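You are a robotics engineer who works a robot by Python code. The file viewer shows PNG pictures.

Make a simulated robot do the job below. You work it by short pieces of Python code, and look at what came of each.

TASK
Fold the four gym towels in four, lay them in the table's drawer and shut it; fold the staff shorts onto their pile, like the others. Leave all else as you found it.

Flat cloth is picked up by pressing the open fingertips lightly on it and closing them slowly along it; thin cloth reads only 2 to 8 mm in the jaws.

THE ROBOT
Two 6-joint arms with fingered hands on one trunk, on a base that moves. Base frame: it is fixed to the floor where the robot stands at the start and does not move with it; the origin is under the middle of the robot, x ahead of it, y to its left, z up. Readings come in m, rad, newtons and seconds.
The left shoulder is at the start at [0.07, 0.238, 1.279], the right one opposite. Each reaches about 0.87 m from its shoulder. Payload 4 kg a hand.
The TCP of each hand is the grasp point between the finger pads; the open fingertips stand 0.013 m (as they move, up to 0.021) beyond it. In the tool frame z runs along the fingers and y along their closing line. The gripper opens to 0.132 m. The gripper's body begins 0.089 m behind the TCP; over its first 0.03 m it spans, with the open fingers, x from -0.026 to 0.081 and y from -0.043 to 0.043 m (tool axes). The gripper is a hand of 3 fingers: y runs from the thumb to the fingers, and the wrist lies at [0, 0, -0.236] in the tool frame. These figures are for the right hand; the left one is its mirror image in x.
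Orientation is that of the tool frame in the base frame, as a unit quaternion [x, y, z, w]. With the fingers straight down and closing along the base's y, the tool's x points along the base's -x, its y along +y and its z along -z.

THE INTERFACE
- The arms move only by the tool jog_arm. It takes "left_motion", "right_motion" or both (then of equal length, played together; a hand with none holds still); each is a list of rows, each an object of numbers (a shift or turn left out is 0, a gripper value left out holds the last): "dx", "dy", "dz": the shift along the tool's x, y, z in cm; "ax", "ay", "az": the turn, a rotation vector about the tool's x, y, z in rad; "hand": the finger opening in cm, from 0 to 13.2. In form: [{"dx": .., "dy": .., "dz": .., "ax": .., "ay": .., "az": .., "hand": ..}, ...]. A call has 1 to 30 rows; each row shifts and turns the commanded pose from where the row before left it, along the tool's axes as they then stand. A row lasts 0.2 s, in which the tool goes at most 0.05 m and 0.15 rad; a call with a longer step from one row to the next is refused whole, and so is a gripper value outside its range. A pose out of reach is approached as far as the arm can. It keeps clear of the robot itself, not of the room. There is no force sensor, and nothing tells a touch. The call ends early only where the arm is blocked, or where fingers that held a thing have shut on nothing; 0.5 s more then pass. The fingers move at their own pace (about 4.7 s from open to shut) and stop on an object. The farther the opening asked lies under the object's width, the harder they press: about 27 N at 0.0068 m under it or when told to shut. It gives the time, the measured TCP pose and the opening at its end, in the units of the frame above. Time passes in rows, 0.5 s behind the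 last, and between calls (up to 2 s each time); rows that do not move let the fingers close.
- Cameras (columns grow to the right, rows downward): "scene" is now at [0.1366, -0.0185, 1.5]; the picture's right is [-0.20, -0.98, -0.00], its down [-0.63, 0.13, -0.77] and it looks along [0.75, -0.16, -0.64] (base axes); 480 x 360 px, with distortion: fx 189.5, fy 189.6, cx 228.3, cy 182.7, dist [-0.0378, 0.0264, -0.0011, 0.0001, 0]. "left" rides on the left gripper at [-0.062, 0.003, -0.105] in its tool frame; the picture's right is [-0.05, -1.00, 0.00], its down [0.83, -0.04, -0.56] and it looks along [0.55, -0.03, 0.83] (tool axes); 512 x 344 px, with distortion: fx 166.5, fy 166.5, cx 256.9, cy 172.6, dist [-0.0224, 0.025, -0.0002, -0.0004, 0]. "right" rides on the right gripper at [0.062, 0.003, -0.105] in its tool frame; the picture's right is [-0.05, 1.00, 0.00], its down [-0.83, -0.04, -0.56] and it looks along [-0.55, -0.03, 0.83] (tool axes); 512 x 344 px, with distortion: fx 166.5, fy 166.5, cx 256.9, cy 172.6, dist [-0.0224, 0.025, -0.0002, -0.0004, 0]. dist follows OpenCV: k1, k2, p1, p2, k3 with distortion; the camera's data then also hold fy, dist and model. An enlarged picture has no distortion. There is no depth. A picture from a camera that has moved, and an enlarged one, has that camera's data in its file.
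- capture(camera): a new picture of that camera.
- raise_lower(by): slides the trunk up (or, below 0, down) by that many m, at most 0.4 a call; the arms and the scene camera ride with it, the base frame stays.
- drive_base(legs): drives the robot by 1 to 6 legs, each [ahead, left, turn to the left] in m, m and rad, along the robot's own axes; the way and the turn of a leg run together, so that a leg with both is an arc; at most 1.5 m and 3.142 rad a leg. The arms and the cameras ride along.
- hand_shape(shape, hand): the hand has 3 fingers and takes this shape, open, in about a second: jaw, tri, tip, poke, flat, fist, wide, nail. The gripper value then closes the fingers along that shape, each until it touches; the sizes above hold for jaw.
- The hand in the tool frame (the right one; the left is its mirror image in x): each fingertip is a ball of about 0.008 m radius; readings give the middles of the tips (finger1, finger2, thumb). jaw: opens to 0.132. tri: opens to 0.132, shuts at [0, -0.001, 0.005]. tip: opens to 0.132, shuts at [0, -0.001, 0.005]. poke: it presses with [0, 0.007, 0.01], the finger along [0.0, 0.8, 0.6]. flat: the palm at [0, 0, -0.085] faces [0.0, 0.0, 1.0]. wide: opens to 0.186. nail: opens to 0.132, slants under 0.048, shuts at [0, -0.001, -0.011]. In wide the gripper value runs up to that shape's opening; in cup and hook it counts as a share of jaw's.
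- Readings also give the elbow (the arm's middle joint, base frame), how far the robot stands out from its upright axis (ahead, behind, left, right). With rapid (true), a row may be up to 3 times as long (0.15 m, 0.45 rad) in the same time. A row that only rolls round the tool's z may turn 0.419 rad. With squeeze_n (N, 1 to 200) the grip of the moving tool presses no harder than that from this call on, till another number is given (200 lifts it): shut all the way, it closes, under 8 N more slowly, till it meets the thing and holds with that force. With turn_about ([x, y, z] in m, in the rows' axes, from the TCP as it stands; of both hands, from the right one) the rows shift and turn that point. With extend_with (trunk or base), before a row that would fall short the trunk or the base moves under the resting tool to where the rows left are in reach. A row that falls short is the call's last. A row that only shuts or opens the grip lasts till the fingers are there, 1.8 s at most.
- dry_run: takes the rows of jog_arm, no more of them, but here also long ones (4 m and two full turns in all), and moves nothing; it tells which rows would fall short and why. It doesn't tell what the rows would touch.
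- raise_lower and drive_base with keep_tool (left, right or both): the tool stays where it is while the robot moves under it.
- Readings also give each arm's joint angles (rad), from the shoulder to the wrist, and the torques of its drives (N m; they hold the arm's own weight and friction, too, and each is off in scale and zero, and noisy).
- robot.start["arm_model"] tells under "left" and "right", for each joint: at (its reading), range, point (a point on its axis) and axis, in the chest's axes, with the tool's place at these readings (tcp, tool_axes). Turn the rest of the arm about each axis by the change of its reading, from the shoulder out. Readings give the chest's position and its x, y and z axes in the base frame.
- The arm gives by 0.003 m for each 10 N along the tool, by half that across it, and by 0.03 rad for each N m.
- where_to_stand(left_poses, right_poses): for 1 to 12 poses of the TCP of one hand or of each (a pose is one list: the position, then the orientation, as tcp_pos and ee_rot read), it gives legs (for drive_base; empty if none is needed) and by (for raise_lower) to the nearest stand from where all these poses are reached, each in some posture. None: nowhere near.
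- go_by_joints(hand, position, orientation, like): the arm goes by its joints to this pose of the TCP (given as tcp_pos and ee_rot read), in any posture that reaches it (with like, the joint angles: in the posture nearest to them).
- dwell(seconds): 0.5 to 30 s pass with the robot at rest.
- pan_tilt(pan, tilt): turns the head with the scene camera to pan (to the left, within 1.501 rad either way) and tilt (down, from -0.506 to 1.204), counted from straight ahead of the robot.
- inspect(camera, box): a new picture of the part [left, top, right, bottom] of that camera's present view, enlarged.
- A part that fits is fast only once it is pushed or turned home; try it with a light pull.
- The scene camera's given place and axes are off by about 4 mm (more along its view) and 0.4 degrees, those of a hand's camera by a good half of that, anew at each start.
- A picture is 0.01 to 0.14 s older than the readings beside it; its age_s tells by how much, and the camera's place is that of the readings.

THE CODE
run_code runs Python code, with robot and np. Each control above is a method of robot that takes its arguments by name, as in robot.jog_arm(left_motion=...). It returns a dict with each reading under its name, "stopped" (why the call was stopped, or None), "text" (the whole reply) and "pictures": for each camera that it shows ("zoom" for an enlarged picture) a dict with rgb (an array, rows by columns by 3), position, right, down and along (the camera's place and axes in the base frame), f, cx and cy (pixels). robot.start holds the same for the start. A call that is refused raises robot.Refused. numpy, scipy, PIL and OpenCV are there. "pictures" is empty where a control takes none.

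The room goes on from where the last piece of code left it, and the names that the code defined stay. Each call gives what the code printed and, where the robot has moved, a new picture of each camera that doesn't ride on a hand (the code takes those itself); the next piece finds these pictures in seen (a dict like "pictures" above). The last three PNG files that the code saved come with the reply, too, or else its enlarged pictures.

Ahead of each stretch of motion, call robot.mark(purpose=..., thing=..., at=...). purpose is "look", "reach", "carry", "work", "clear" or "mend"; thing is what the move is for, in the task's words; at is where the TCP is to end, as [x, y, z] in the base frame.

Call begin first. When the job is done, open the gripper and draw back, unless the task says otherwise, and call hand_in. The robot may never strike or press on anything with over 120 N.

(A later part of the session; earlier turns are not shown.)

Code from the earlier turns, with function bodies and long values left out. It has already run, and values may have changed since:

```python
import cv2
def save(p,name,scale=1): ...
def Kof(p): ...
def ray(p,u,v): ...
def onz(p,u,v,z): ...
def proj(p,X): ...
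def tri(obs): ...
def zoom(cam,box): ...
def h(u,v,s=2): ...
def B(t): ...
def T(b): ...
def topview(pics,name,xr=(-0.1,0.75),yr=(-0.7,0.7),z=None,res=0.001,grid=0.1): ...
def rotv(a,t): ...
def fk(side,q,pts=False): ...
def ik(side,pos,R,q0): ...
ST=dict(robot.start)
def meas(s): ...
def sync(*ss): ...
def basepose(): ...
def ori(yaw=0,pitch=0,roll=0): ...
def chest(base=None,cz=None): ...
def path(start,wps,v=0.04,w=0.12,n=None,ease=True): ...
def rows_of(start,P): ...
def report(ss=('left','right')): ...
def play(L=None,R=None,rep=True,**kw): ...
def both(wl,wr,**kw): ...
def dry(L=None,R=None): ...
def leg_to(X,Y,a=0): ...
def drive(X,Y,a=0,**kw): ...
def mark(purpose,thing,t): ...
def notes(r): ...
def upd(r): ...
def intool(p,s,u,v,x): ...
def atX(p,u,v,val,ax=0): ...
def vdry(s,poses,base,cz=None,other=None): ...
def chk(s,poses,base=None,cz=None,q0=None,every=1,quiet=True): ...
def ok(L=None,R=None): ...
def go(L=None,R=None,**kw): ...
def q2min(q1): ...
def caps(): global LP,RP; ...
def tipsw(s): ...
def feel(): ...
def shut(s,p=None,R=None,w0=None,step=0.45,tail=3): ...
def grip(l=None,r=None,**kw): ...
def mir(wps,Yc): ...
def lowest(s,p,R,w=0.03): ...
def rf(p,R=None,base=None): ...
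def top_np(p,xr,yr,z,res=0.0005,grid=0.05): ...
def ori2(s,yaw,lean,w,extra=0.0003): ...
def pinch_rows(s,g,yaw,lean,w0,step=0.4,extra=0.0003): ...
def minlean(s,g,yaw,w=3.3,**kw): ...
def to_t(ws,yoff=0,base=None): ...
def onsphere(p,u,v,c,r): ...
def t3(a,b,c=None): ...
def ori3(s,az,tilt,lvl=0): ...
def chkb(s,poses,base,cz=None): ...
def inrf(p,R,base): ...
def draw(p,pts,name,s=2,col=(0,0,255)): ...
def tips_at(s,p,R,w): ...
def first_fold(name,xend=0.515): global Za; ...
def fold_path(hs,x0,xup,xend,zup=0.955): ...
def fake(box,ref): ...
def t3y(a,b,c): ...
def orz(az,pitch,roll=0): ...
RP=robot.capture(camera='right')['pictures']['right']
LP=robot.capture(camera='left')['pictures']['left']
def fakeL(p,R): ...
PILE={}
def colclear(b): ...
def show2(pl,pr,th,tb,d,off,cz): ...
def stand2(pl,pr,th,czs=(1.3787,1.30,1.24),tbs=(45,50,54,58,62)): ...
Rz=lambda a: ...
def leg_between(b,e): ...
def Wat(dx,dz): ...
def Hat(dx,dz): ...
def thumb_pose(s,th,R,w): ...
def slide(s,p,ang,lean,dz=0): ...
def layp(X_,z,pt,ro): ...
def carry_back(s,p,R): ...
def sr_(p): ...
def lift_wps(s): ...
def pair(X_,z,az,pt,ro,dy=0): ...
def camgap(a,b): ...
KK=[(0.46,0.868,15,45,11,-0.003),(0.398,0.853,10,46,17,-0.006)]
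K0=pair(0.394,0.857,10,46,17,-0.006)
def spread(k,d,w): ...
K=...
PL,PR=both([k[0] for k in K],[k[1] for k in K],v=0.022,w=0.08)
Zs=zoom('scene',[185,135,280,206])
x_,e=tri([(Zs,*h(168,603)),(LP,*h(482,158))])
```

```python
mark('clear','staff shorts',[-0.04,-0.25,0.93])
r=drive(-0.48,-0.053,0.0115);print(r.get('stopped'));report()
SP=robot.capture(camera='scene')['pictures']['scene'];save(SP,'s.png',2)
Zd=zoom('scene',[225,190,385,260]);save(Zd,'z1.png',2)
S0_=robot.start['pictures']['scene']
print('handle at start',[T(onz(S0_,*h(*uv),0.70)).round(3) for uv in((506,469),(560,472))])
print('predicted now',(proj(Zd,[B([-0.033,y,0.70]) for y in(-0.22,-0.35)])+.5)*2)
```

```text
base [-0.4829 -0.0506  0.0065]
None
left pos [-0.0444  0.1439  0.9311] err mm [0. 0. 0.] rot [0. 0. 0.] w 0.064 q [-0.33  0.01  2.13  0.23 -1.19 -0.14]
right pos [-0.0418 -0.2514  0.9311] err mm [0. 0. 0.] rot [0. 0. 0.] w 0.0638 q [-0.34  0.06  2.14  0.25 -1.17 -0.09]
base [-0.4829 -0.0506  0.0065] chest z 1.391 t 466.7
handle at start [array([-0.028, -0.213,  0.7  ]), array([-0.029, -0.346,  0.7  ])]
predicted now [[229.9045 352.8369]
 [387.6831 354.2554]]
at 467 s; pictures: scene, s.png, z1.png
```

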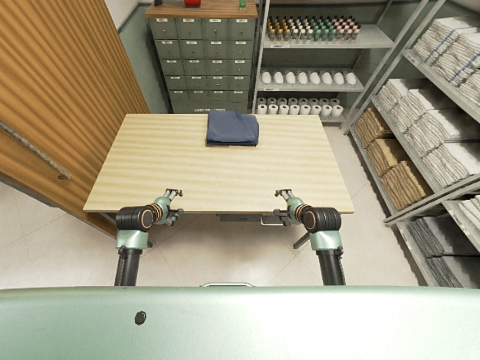

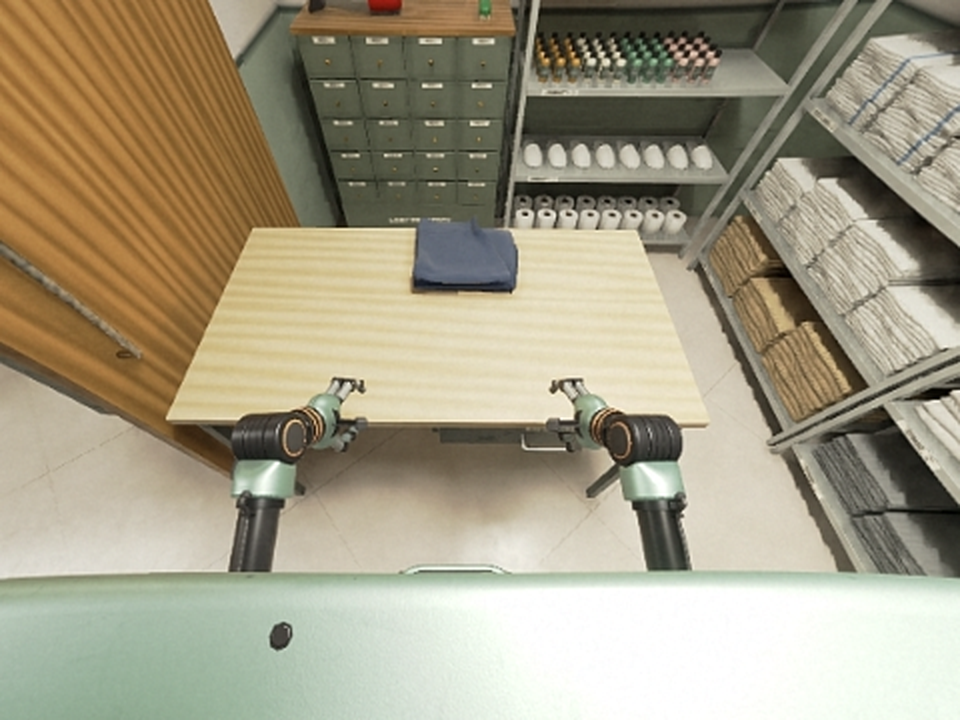

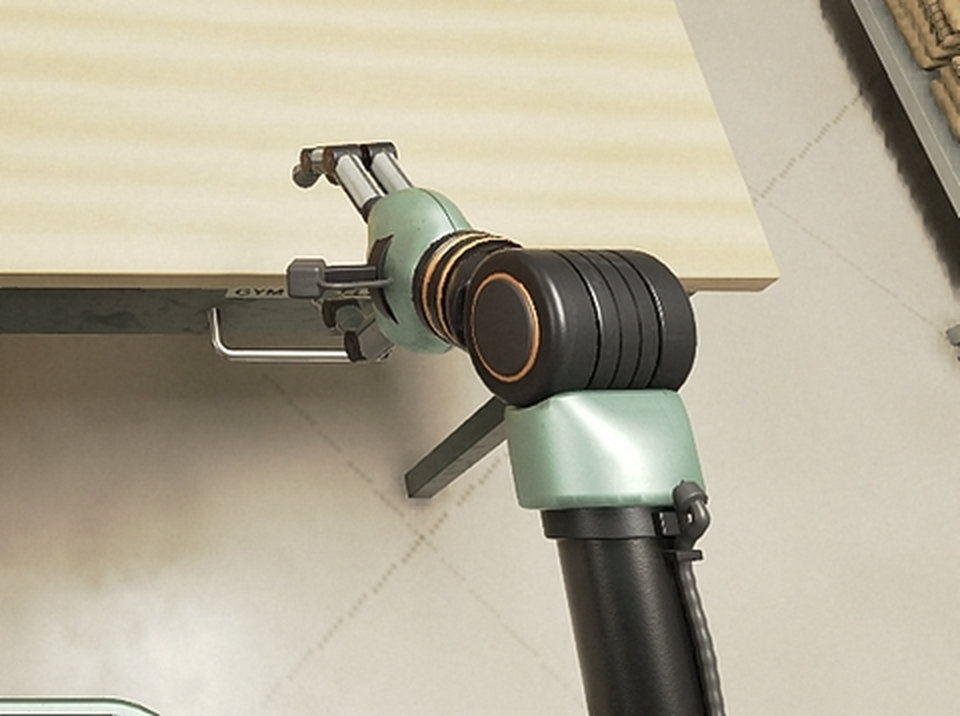

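```python
def prof(pic,z,Y,xr):
    xs=np.arange(*xr,0.0005);im=np.asarray(pic['rgb']).astype(np.float32).mean(2);out=0
    for y in Y:
        uv=proj(pic,[B([x,y,z]) for x in xs]).astype(np.float32)
        out=out+cv2.remap(im,uv[:,:1].copy(),uv[:,1:].copy(),cv2.INTER_CUBIC).ravel()
    return xs,out/len(Y)
for n,pic in(('start',S0_),('now',SP),('now zoom',Zd)):
    xs,v=prof(pic,0.702,np.arange(-0.29,-0.235,0.005),(-0.06,-0.01));hx=xs[np.argmax(v)]
    xs,v=prof(pic,0.80,np.arange(-0.20,-0.08,0.01),(-0.02,0.02));ex=xs[np.argmax(np.gradient(v))]
    print(n,'handle',round(hx,4),'edge',round(ex,4),'diff',round(hx-ex,4))
save(zoom('scene',[195,100,270,156]),'z1.png',2)
```

```text
start handle -0.0305 edge -0.008 diff -0.0225
now handle -0.0315 edge -0.0065 diff -0.025
now zoom handle -0.0335 edge -0.008 diff -0.0255
at 467 s; pictures: z1.png
```

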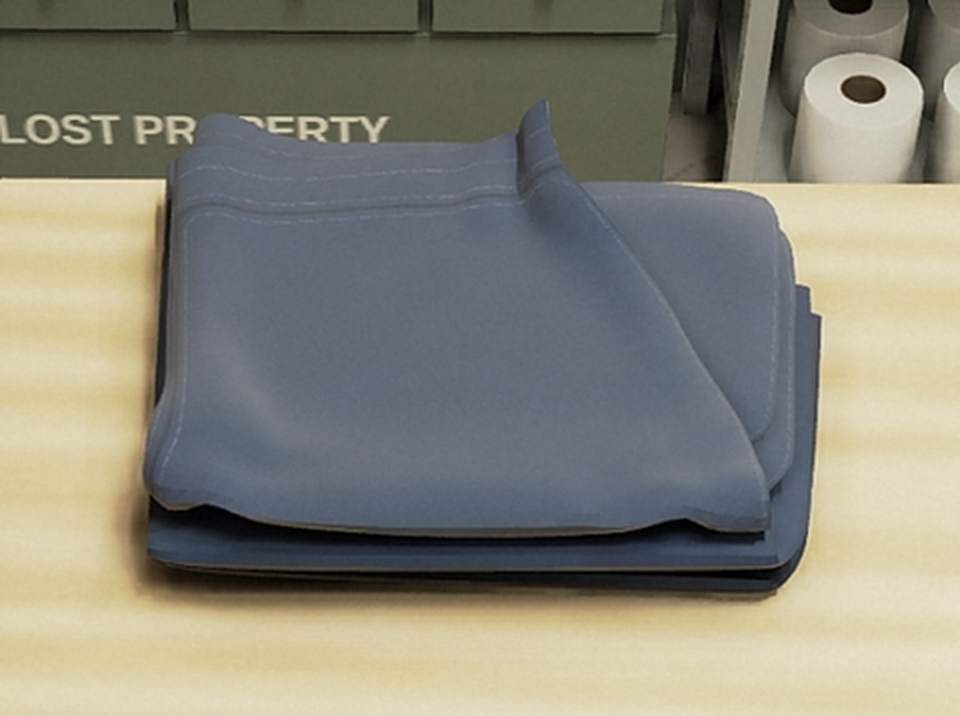

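Request:
hand_in()

```text
Handed in.
```

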